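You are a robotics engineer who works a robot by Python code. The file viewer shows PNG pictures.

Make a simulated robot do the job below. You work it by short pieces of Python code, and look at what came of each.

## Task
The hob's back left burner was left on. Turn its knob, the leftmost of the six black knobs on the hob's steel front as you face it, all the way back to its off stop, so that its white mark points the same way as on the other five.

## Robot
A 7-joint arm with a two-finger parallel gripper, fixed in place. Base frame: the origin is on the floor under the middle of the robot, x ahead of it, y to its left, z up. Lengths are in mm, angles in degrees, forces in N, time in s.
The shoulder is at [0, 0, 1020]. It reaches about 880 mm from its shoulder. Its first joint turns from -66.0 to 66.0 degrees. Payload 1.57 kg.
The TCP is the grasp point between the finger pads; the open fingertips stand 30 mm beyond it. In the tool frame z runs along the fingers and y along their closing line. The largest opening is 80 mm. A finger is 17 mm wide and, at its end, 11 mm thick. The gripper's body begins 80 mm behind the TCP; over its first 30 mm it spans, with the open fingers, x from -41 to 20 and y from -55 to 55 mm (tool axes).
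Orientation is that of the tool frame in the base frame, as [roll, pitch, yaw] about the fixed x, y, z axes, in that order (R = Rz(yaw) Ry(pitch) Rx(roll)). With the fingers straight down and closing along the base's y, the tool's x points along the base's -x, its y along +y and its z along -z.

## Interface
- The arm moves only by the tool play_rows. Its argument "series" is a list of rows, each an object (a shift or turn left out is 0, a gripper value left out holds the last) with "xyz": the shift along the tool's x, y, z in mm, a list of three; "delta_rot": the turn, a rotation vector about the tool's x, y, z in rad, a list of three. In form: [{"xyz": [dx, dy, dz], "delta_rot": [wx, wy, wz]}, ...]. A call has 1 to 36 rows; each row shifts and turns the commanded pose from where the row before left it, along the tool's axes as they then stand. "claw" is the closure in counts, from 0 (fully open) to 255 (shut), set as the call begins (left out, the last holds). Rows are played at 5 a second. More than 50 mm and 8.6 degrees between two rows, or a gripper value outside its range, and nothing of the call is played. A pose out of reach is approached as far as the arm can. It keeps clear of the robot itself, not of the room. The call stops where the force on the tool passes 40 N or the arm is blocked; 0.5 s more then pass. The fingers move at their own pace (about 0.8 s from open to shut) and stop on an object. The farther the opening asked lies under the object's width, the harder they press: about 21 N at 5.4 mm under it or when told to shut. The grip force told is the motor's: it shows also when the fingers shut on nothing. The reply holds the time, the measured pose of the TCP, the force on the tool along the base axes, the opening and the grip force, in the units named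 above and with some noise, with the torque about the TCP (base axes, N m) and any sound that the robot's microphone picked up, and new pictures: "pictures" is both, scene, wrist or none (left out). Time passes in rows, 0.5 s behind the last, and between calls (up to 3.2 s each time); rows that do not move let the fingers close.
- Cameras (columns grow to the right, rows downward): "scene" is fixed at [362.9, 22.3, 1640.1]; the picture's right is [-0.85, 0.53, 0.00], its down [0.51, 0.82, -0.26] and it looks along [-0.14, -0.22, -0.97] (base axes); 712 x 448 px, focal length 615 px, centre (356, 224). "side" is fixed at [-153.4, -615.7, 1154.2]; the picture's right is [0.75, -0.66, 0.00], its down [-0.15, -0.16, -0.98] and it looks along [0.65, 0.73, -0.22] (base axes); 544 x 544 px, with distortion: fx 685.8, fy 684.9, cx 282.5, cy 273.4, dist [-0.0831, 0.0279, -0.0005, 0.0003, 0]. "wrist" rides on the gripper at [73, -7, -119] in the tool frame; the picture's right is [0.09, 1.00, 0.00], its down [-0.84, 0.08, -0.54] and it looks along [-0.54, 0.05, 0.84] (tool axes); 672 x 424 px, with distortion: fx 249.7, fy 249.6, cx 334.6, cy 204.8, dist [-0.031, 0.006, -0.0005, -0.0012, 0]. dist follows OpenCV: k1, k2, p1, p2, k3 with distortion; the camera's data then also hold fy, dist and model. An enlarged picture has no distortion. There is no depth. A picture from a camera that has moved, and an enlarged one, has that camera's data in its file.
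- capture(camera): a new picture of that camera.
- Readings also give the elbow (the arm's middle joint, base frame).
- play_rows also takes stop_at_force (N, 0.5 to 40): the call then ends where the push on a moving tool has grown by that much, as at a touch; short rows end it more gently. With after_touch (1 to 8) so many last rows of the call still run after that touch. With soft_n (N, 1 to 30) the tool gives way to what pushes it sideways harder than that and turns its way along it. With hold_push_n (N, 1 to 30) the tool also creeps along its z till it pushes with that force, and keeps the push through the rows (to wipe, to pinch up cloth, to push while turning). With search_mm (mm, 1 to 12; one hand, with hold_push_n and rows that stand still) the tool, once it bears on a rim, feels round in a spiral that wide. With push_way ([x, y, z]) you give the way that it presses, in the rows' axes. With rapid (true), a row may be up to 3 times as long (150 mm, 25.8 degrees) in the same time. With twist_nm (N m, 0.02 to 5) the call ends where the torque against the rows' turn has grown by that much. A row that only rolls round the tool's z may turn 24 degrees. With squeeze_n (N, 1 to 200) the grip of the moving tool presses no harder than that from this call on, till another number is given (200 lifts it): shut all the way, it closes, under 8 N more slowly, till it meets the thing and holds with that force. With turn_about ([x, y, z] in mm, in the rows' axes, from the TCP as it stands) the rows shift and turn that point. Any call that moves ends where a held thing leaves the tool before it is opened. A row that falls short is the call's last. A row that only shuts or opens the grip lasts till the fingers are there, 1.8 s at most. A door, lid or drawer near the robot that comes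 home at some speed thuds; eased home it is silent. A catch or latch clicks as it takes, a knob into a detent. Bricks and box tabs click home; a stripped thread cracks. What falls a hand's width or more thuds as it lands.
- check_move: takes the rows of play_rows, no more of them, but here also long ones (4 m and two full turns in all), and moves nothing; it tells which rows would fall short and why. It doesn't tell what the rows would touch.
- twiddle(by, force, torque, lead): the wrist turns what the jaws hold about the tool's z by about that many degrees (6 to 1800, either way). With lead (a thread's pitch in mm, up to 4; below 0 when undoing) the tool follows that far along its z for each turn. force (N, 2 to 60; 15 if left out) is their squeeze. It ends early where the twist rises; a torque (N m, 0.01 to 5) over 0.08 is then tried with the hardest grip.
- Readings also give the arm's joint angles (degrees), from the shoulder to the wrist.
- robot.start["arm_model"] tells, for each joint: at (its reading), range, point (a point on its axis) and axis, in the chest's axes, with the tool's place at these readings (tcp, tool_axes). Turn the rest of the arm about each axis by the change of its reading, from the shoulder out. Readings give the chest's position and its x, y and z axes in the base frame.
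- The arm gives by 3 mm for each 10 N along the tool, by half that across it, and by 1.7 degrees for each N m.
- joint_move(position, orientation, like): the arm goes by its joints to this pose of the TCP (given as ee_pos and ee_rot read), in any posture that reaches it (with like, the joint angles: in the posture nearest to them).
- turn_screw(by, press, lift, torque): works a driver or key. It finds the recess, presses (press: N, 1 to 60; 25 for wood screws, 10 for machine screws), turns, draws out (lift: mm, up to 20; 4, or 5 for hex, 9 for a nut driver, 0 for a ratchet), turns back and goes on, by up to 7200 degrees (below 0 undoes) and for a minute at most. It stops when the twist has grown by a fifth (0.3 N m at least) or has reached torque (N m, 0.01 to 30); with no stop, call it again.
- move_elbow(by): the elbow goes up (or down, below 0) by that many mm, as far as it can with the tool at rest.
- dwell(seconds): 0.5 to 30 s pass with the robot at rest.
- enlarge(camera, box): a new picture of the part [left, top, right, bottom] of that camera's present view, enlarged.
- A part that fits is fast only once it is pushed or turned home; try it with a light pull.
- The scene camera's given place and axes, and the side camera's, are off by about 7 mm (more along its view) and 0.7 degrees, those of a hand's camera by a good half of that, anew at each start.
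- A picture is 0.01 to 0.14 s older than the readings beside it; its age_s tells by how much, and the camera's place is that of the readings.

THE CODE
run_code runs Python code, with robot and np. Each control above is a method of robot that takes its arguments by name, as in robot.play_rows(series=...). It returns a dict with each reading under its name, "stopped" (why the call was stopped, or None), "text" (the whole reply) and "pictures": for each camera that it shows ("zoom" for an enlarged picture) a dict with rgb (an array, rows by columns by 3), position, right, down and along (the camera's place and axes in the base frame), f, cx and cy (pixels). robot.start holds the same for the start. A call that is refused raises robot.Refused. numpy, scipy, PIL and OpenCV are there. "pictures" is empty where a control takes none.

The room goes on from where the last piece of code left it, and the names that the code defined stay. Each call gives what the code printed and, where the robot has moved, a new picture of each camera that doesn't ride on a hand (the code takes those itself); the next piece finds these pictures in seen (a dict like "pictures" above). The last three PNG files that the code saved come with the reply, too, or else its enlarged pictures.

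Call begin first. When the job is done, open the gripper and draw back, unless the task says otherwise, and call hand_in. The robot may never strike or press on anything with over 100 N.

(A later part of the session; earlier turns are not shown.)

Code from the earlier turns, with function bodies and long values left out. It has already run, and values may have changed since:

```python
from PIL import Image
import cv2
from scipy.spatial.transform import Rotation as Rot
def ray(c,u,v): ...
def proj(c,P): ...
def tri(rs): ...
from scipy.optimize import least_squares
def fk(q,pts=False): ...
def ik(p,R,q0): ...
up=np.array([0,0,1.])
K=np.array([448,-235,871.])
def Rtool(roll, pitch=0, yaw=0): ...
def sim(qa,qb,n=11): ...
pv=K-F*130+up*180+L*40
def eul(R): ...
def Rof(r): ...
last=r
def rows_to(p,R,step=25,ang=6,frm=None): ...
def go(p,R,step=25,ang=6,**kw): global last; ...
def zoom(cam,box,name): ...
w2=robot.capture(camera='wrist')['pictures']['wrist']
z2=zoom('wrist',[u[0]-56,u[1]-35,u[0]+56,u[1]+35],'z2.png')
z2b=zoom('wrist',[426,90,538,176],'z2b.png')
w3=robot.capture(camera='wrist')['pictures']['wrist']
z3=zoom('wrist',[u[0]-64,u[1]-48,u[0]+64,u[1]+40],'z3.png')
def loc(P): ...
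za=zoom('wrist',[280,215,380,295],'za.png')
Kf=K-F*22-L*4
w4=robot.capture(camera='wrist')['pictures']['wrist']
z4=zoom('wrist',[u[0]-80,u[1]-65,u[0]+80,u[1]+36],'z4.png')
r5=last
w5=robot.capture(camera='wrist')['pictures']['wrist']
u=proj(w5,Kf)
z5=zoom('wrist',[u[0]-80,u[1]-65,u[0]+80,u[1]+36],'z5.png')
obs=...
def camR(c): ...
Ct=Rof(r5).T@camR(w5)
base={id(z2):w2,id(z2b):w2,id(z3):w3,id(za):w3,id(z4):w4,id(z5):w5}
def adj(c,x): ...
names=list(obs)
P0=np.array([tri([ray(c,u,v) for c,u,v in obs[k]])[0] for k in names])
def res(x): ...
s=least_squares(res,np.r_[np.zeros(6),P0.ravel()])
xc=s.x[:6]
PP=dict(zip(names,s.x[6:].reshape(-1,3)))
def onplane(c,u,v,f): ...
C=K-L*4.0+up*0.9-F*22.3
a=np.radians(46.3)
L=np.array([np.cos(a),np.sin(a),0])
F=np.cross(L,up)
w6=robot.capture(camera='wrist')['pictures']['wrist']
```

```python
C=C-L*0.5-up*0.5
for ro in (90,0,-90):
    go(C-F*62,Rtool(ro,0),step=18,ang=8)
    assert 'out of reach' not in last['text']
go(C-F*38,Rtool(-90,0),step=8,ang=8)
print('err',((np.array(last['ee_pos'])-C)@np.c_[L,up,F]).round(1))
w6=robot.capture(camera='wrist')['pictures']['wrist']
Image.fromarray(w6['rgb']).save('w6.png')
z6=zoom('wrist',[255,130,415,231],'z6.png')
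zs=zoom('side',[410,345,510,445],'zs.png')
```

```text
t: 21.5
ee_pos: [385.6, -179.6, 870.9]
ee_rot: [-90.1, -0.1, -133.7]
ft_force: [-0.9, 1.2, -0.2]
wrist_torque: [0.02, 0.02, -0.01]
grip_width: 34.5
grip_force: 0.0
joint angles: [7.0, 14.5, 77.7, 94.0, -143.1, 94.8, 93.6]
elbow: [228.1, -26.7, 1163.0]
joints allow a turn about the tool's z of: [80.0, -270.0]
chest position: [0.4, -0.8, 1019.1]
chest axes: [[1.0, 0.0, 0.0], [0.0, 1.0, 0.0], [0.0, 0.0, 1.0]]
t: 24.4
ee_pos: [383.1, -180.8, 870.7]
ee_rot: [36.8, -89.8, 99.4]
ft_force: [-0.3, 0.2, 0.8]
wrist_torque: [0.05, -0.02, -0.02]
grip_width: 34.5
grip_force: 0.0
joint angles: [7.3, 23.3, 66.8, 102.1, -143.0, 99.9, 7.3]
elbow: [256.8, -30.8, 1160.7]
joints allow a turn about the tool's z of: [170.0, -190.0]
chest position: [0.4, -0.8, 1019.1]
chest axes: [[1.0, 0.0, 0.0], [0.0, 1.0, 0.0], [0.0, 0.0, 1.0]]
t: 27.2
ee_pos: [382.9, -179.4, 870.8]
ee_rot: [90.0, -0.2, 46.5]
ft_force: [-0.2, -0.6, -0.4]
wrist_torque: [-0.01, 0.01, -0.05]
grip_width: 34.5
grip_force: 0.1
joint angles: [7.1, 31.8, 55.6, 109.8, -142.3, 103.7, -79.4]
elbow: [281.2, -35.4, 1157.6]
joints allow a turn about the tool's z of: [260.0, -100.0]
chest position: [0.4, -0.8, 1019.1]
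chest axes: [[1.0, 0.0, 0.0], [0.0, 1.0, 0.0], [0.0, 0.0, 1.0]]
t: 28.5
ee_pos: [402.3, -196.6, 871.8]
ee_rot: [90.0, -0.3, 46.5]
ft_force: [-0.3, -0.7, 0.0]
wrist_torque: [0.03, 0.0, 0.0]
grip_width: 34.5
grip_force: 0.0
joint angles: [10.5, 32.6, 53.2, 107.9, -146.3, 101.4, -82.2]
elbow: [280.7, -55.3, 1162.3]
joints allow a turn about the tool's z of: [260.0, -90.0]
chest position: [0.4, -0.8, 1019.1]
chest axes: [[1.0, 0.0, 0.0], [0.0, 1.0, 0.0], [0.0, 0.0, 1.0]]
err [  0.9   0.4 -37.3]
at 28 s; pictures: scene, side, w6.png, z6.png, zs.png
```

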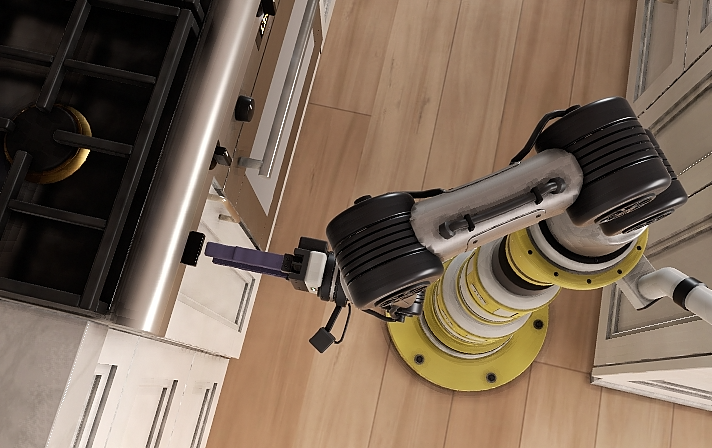

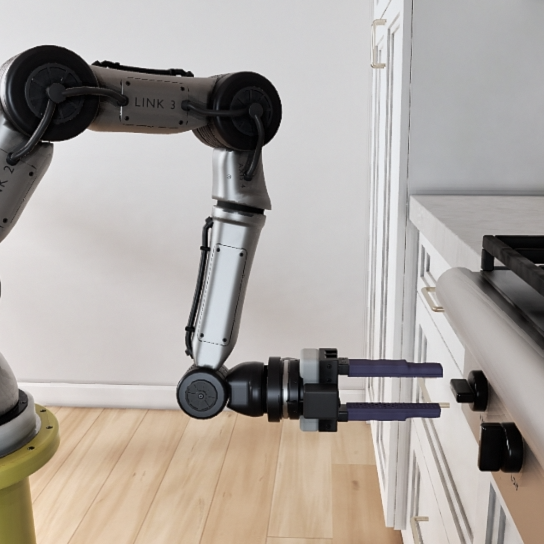

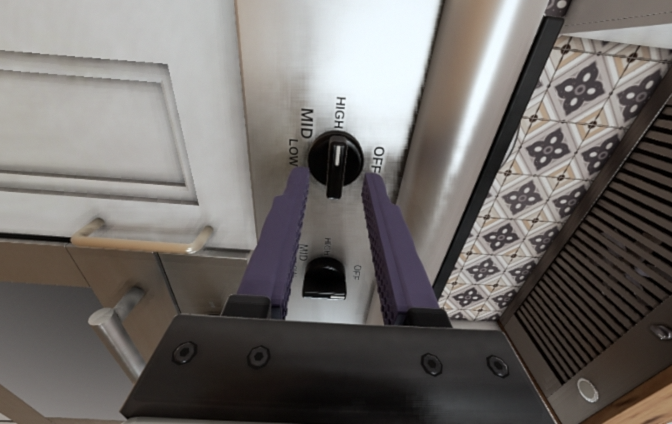

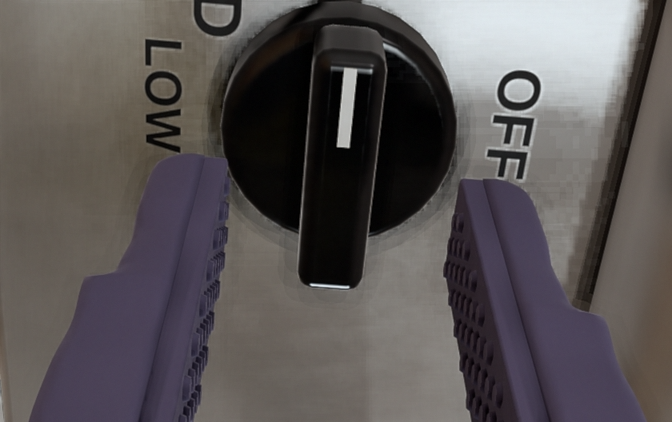

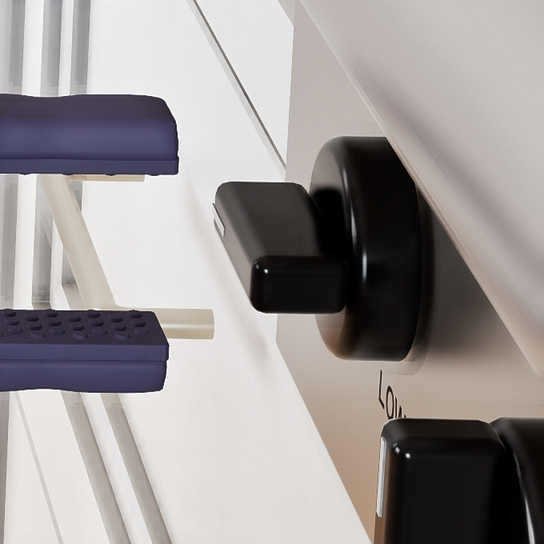

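```python
go(C-F*10.5,Rtool(-90,0),step=4,ang=8,stop_at_force=5)
print('err',((np.array(last['ee_pos'])-C)@np.c_[L,up,F]).round(1))
z7=zoom('wrist',[255,130,415,231],'z7.png')
zs=zoom('side',[420,350,500,430],'zs.png')
zc=zoom('scene',[150,215,250,278],'zc.png')
```

```text
t: 30.3
ee_pos: [419.8, -216.7, 871.7]
ee_rot: [90.0, 0.1, 46.5]
ft_force: [0.2, 0.1, -0.5]
wrist_torque: [-0.01, 0.01, -0.03]
grip_width: 34.5
grip_force: 0.0
joint angles: [13.8, 33.9, 50.7, 105.3, -149.9, 98.7, -85.2]
elbow: [278.1, -70.8, 1163.5]
joints allow a turn about the tool's z of: [260.0, -90.0]
chest position: [0.4, -0.8, 1019.1]
chest axes: [[1.0, 0.0, 0.0], [0.0, 1.0, 0.0], [0.0, 0.0, 1.0]]
err [ -1.5   0.3 -10.8]
at 30 s; pictures: scene, side, z7.png, zs.png, zc.png
```

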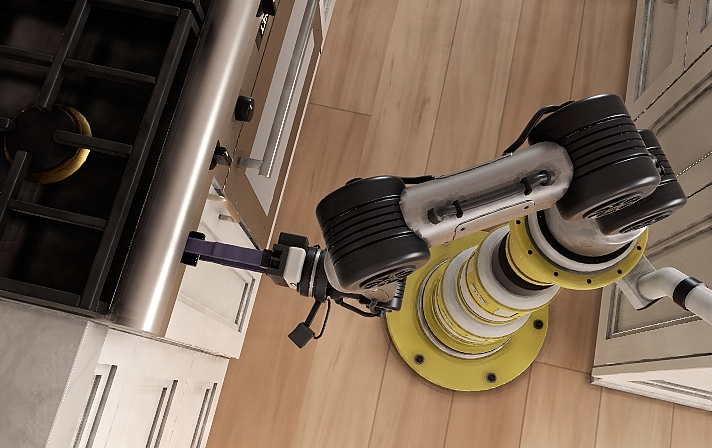

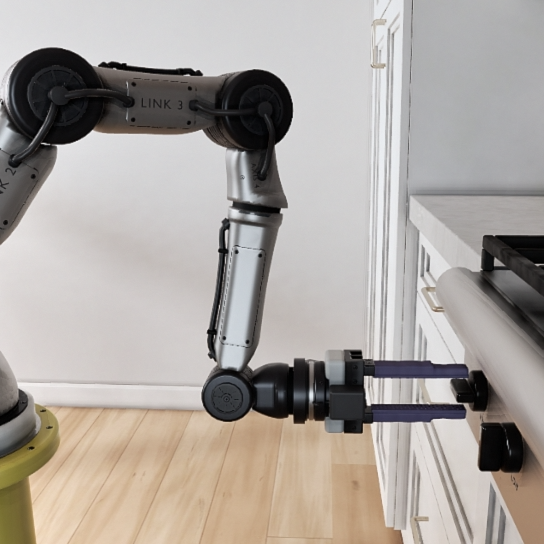

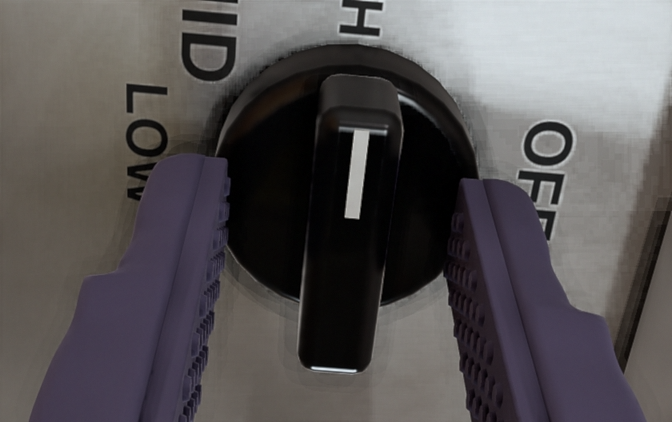

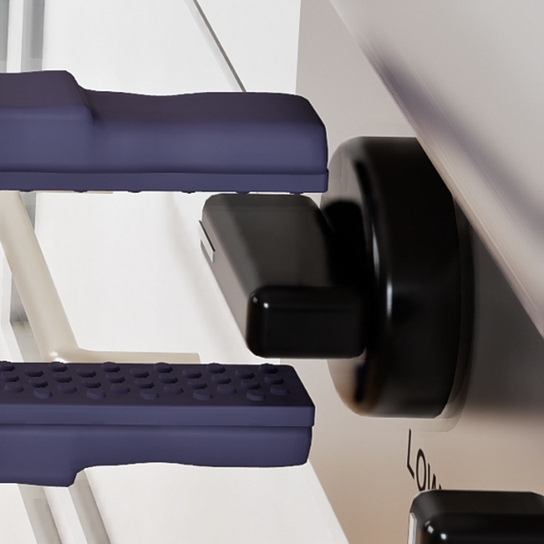

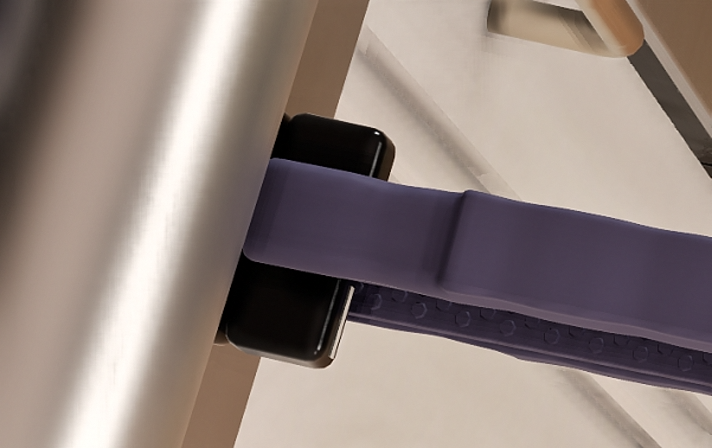

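```python
def err(): print('err',((np.array(last['ee_pos'])-C)@np.c_[L,up,F]).round(1),'roll',np.degrees(Rot.from_matrix(Rtool(0).T@Rof(last)).as_rotvec()).round(1))
last=robot.play_rows(series=[{'xyz':[0.5,0,1]},{'xyz':[0.5,0,1]}],stop_at_force=5);print(last['text']);err()
last=robot.play_rows(series=[{'xyz':[0,0,0]}]*8,claw=255,squeeze_n=15);print(last['text']);err()
z7=zoom('wrist',[255,130,415,231],'z7.png')
zs=zoom('side',[420,350,500,430],'zs.png')
```

```text
t: 31.0
ee_pos: [420.6, -218.4, 871.1]
ee_rot: [89.9, 0.1, 46.5]
ft_force: [0.2, -0.4, -0.1]
wrist_torque: [-0.03, -0.03, -0.03]
grip_width: 34.5
grip_force: 0.1
joint angles: [13.9, 34.0, 50.6, 105.1, -150.0, 98.5, -85.3]
elbow: [281.3, -68.5, 1160.1]
joints allow a turn about the tool's z of: [260.0, -90.0]
chest position: [0.4, -0.8, 1019.1]
chest axes: [[1.0, 0.0, 0.0], [0.0, 1.0, 0.0], [0.0, 0.0, 1.0]]
err [-2.2 -0.3 -9. ] roll [  0.1   0.2 -90.1]
t: 33.5
ee_pos: [422.7, -216.5, 871.9]
ee_rot: [89.8, 0.1, 46.0]
ft_force: [-0.6, -0.3, 2.8]
mean force: [-0.58, -0.05, 1.88]
wrist_torque: [0.06, 0.0, -0.02]
grip_width: 11.8
grip_force: 12.7
joint angles: [13.6, 34.0, 50.5, 105.0, -149.4, 98.4, -85.3]
elbow: [284.3, -68.5, 1162.2]
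joints allow a turn about the tool's z of: [260.0, -90.0]
chest position: [0.4, -0.8, 1019.1]
chest axes: [[1.0, 0.0, 0.0], [0.0, 1.0, 0.0], [0.0, 0.0, 1.0]]
err [ 0.6  0.5 -8.8] roll [ -0.4  -0.1 -90.1]
at 34 s; pictures: scene, side, z7.png, zs.png
```

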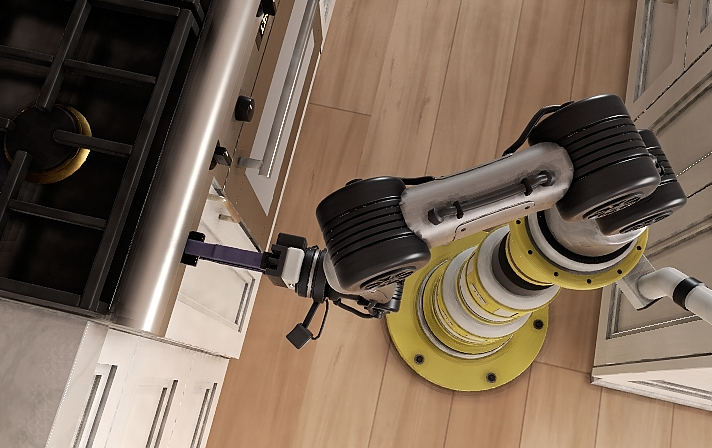

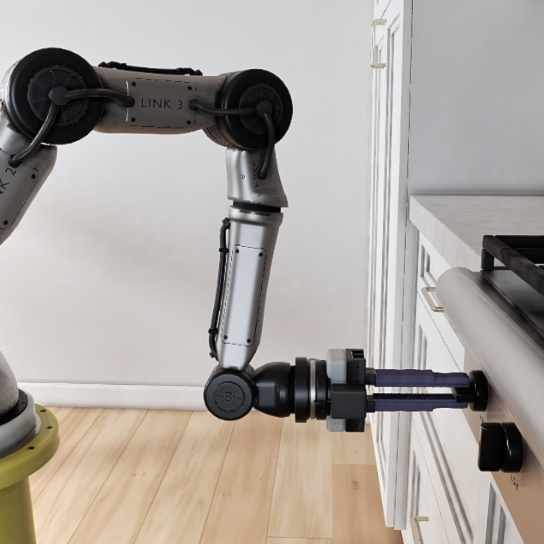

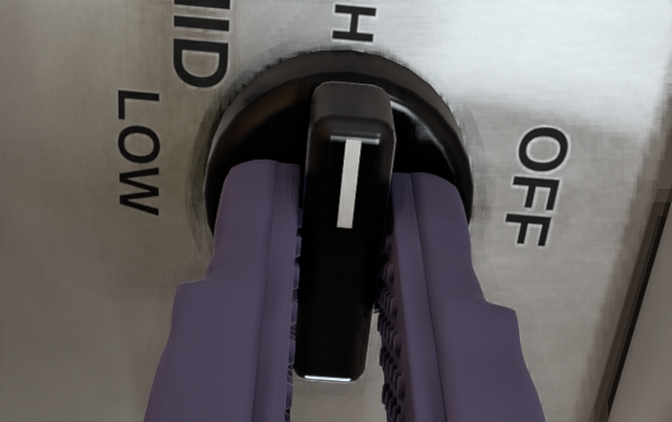

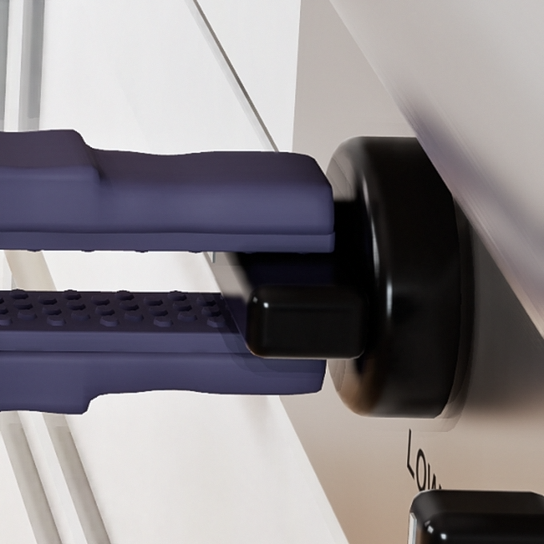

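```python
def turn(deg,n,tw):
    global last
    last=robot.play_rows(series=[{'delta_rot':[0,0,float(np.radians(deg/n))]}]*n,twist_nm=tw)
    print(last['text']);err();print('twist',round(float(np.array(last['wrist_torque'])@F),3))
turn(30,12,0.3)
z7=zoom('wrist',[255,130,415,231],'z7.png')
zs=zoom('side',[420,350,500,430],'zs.png')
```

```text
t: 36.2
ee_pos: [422.7, -216.5, 872.0]
ee_rot: [89.4, -29.5, 46.4]
ft_force: [-3.3, 1.3, 2.8]
wrist_torque: [-0.23, -0.16, 0.01]
grip_width: 11.7
grip_force: 12.7
joint angles: [13.6, 32.3, 53.4, 102.8, -149.3, 97.9, -56.2]
elbow: [278.3, -67.7, 1161.7]
joints allow a turn about the tool's z of: [230.0, -120.0]
chest position: [0.3, -0.8, 1019.1]
chest axes: [[1.0, 0.0, 0.0001], [0.0, 1.0, -0.0001], [-0.0001, 0.0001, 1.0]]
err [ 0.6  0.6 -8.8] roll [ -0.5   0.4 -60.5]
twist -0.056
at 36 s; pictures: scene, side, z7.png, zs.png
```

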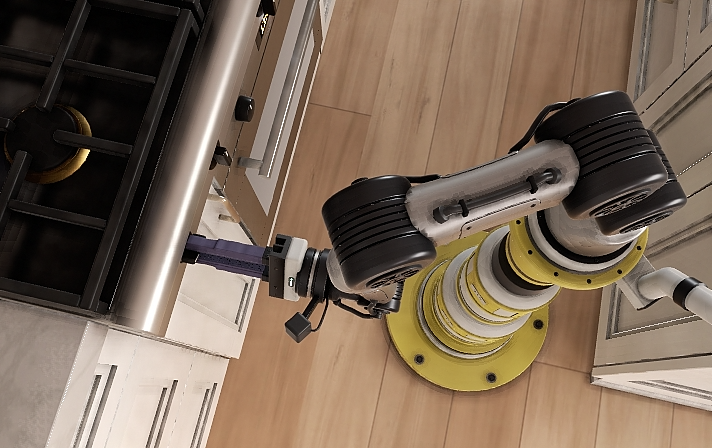

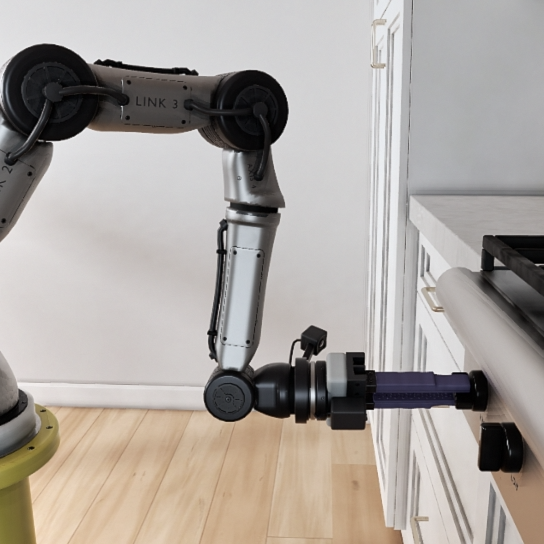

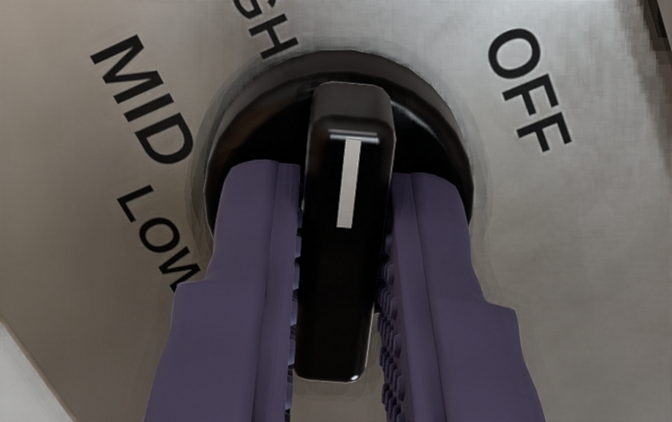

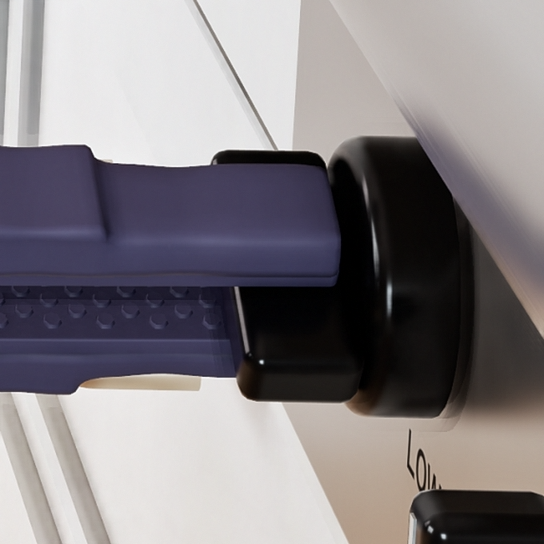

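```python
turn(50,20,0.3)
z7=zoom('wrist',[255,110,415,211],'z7.png')
```

```text
t: 40.4
ee_pos: [422.6, -216.7, 872.3]
ee_rot: [87.8, -79.7, 48.0]
ft_force: [-1.8, -1.1, 4.5]
wrist_torque: [-0.06, -0.06, -0.28]
grip_width: 11.9
grip_force: 13.5
joint angles: [13.4, 29.0, 58.1, 99.5, -149.0, 96.0, -6.9]
elbow: [269.0, -62.8, 1164.3]
joints allow a turn about the tool's z of: [180.0, -170.0]
chest position: [0.3, -0.8, 1019.1]
chest axes: [[1.0, 0.0, 0.0001], [0.0, 1.0, 0.0], [-0.0001, 0.0, 1.0]]
err [ 0.4  0.9 -8.7] roll [ -0.5   0.4 -10.3]
twist -0.002
at 40 s; pictures: scene, side, z7.png
```

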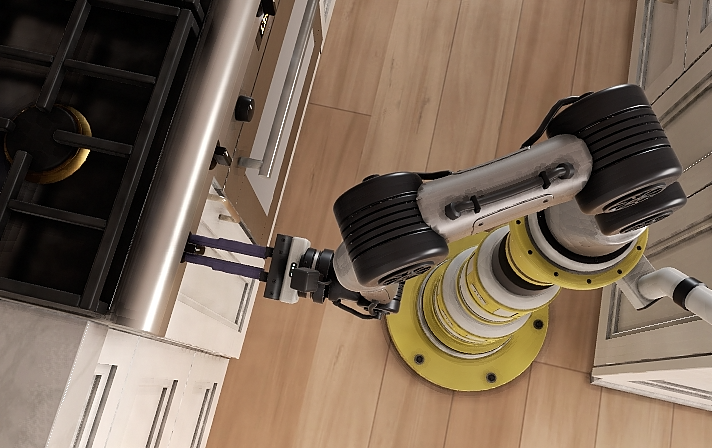

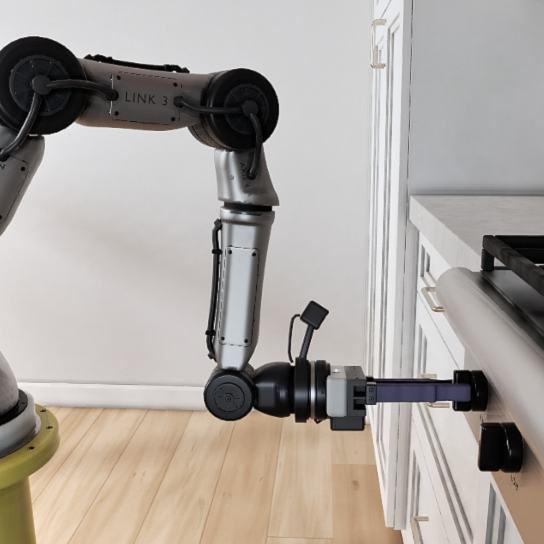

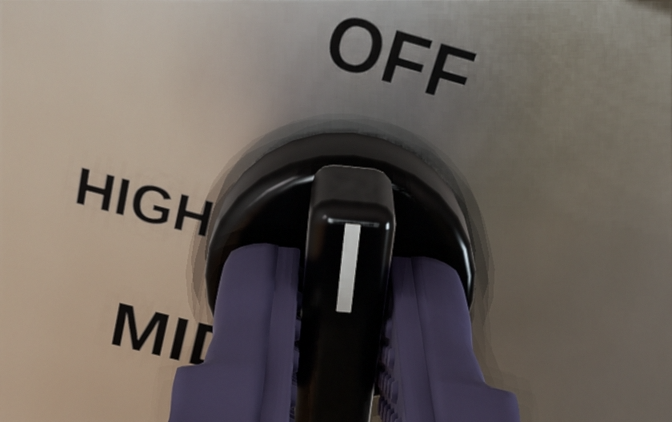

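```python
turn(15,25,0.15)
r=robot.dwell(seconds=0.6);print(r['text'])
z7=zoom('wrist',[255,110,415,211],'z7.png')
zs=zoom('side',[420,350,500,430],'zs.png')
```

```text
t: 44.8
ee_pos: [422.7, -216.6, 872.2]
ee_rot: [-27.4, -89.6, 162.5]
ft_force: [1.0, 0.2, 1.8]
wrist_torque: [-0.11, 0.0, -0.08]
grip_width: 11.8
grip_force: 13.2
joint angles: [13.0, 28.3, 59.1, 98.6, -148.1, 95.5, 3.3]
elbow: [267.7, -65.4, 1163.1]
joints allow a turn about the tool's z of: [170.0, -180.0]
chest position: [0.4, -0.8, 1019.1]
chest axes: [[1.0, 0.0, 0.0], [0.0, 1.0, 0.0], [0.0, 0.0, 1.0]]
heard: click
stopped in row 20: the torque grew by the amount asked; the commanded pose is now the measured one
err [ 0.5  0.8 -8.7] roll [-1.2  0.4  0.2]
twist -0.08
t: 45.4
ee_pos: [422.7, -216.6, 872.2]
ee_rot: [-25.9, -89.5, 161.2]
ft_force: [0.5, 0.2, 1.1]
mean force: [0.66, 0.1, 1.34]
wrist_torque: [-0.12, 0.04, -0.17]
grip_width: 11.8
grip_force: 13.2
joint angles: [13.0, 28.3, 59.1, 98.6, -148.1, 95.5, 3.3]
elbow: [266.1, -58.4, 1162.7]
chest position: [0.4, -0.8, 1019.1]
chest axes: [[1.0, 0.0, 0.0], [0.0, 1.0, 0.0], [0.0, 0.0, 1.0]]
at 45 s; pictures: scene, side, z7.png, zs.png
```

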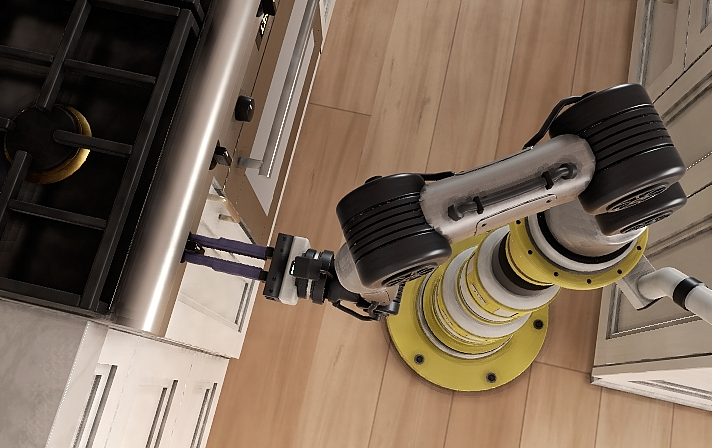

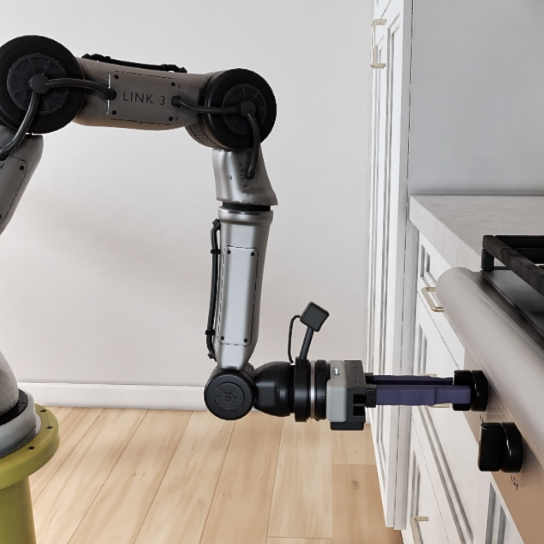

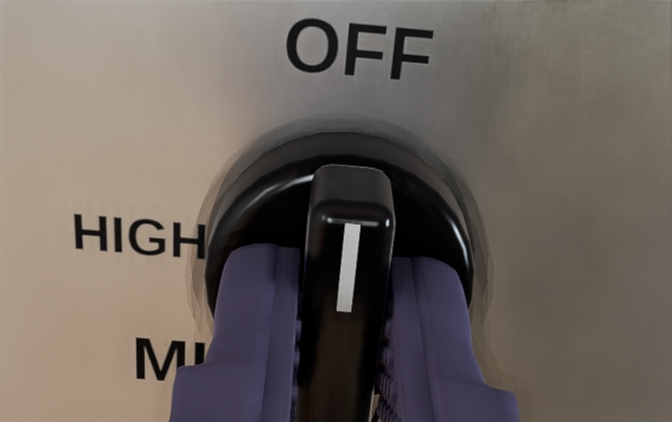

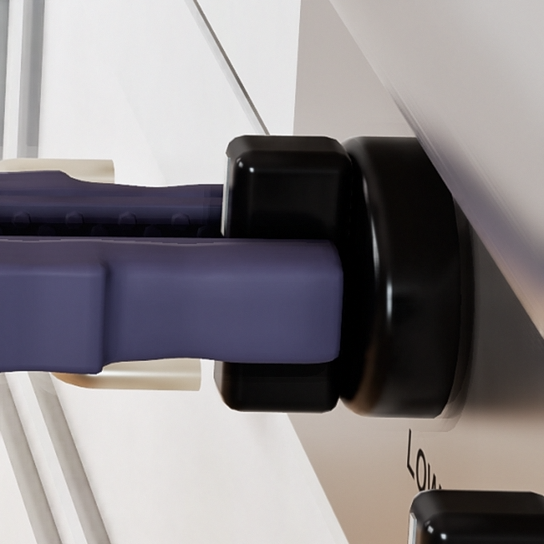

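```python
last=robot.play_rows(series=[{'xyz':[0,0,0]}]*5,claw=140);print(last['text'])
assert last['grip_width']>28
go(C-F*90-up*15*0,Rtool(0,0),step=10,stop_at_force=8);err()
w8=robot.capture(camera='wrist')['pictures']['wrist']
Image.fromarray(w8['rgb']).save('w8.png')
z8=zoom('wrist',[280,70,540,200],'z8.png')
zs=zoom('side',[420,350,544,500],'zs.png')
```

```text
t: 46.8
ee_pos: [422.7, -216.7, 872.2]
ee_rot: [-26.2, -89.6, 161.4]
ft_force: [-0.5, 0.4, -0.5]
mean force: [-0.02, 0.18, 0.1]
wrist_torque: [-0.02, 0.0, 0.03]
grip_width: 35.9
grip_force: 0.0
joint angles: [13.0, 28.3, 59.1, 98.6, -148.1, 95.5, 3.3]
elbow: [265.9, -63.1, 1161.1]
joints allow a turn about the tool's z of: [170.0, -180.0]
chest position: [0.4, -0.8, 1019.1]
chest axes: [[1.0, 0.0, 0.0], [0.0, 1.0, 0.0], [0.0, 0.0, 1.0]]
t: 50.4
ee_pos: [362.7, -160.9, 872.3]
ee_rot: [-124.2, -89.8, -99.5]
ft_force: [0.5, -0.4, 0.6]
wrist_torque: [0.01, 0.03, -0.01]
grip_width: 35.9
grip_force: 0.0
joint angles: [2.4, 23.8, 66.6, 106.3, -137.4, 102.3, 11.4]
elbow: [261.2, -12.5, 1159.4]
joints allow a turn about the tool's z of: [170.0, -190.0]
chest position: [0.4, -0.8, 1019.1]
chest axes: [[1.0, 0.0, 0.0], [0.0, 1.0, 0.0], [0.0, 0.0, 1.0]]
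err [ -0.7   0.9 -90.6] roll [-0.  -0.1  0.2]
at 50 s; pictures: scene, side, w8.png, z8.png, zs.png
```

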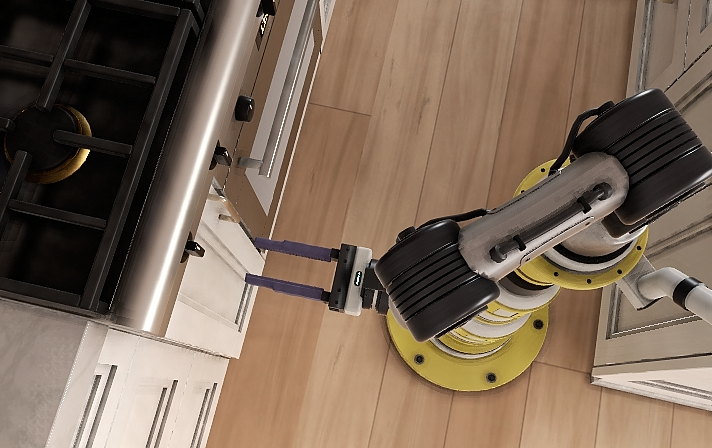

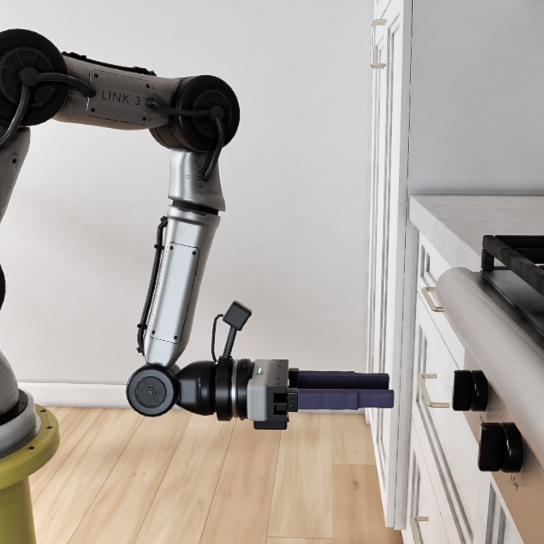

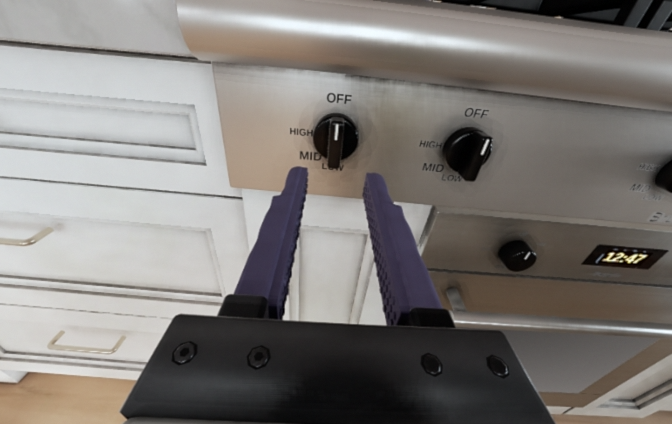

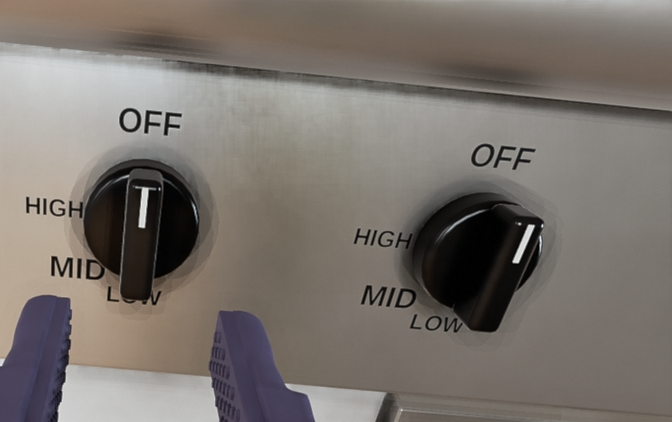

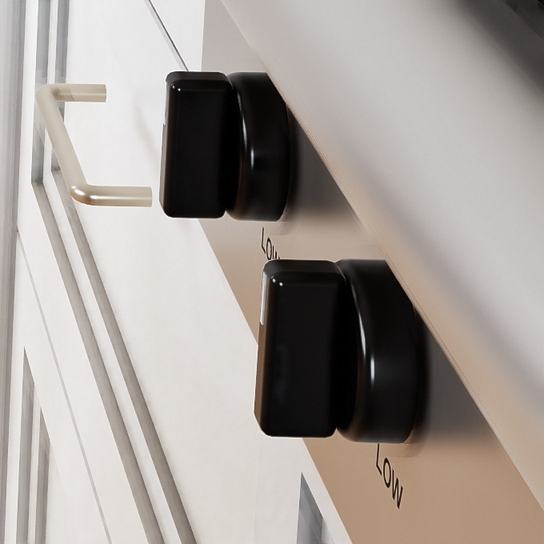

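```python
base[id(z8)]=w8
def markang(z,box):
    im=z['rgb'].astype(int);x0,y0,x1,y1=box
    m=(im[y0:y1,x0:x1].min(2)>170).astype(np.uint8)
    n,lab,st,_=cv2.connectedComponentsWithStats(m);k=1+np.argmax(st[1:,4])
    ys,xs=np.nonzero(lab==k);P=[]
    for y in np.unique(ys)[3:-3]:
        o,d=ray(adj(z,xc),xs[ys==y].mean()+x0,y+y0);t=((C-o)@F)/(d@F);P.append(o+t*d)
    P=np.array(P);return np.degrees(np.arctan(np.polyfit(P@up,P@L,1)[0]))
print(markang(z8,(130,186,158,235)),markang(z8,(507,223,537,268)))
go(pv,Rtool(0,10),step=18,claw=0)
w9=robot.capture(camera='wrist')['pictures']['wrist']
Image.fromarray(w9['rgb']).save('w9.png')
z9=zoom('wrist',[300,10,480,124],'z9.png')
z10=zoom('wrist',[290,190,420,272],'z10.png')
```

```text
-0.1545977501707964 0.4105821320818957
t: 53.0
ee_pos: [379.2, -116.9, 1051.6]
ee_rot: [-179.1, -79.9, -44.3]
ft_force: [0.1, -0.3, -0.2]
wrist_torque: [0.02, 0.04, 0.04]
grip_width: 79.9
grip_force: 0.0
joint angles: [-8.4, -6.6, 35.6, 130.0, -123.2, 67.6, -17.6]
elbow: [92.5, 15.0, 1351.0]
joints allow a turn about the tool's z of: [220.0, -160.0]
chest position: [0.4, -0.8, 1019.1]
chest axes: [[1.0, 0.0, 0.0], [0.0, 1.0, 0.0], [0.0, 0.0, 1.0]]
at 53 s; pictures: scene, side, w9.png, z9.png, z10.png
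```

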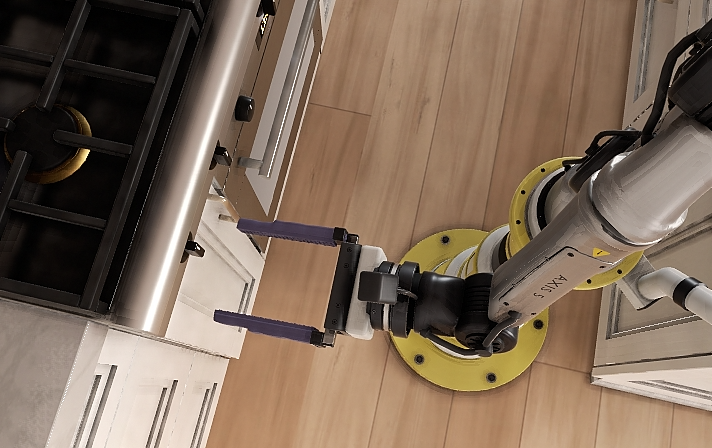

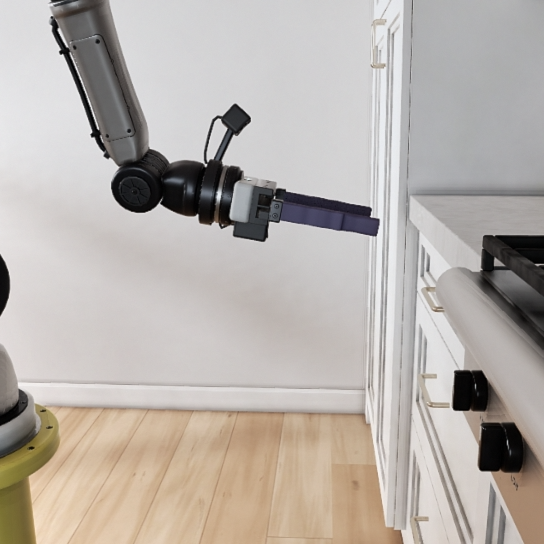

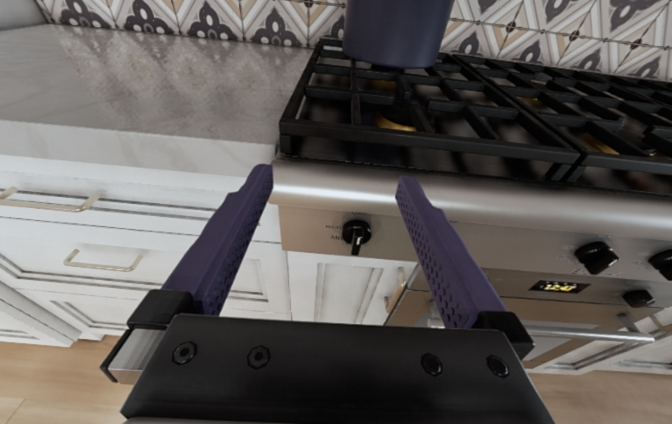

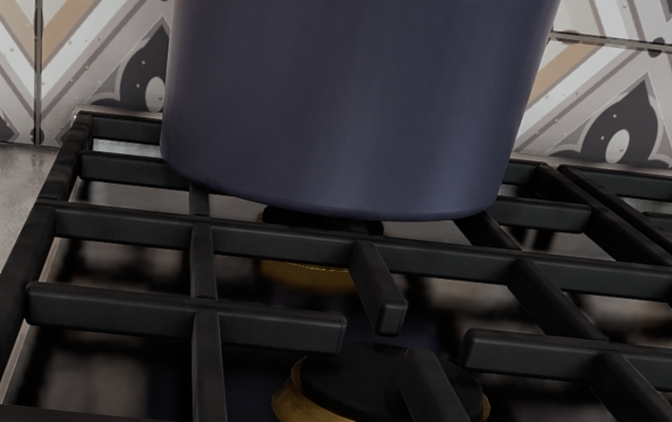

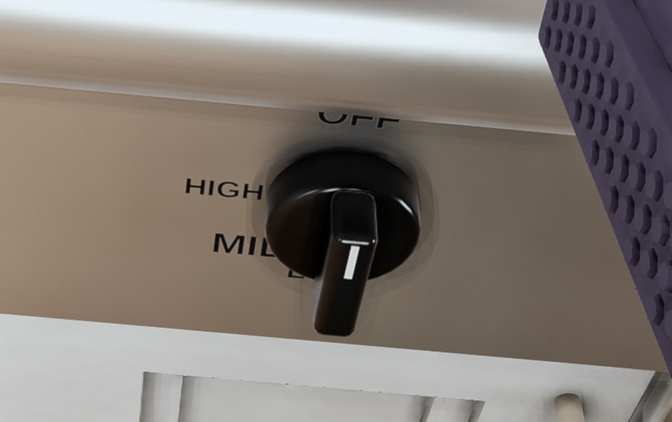

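Request:
hand_in()

```text
Handed in.
```

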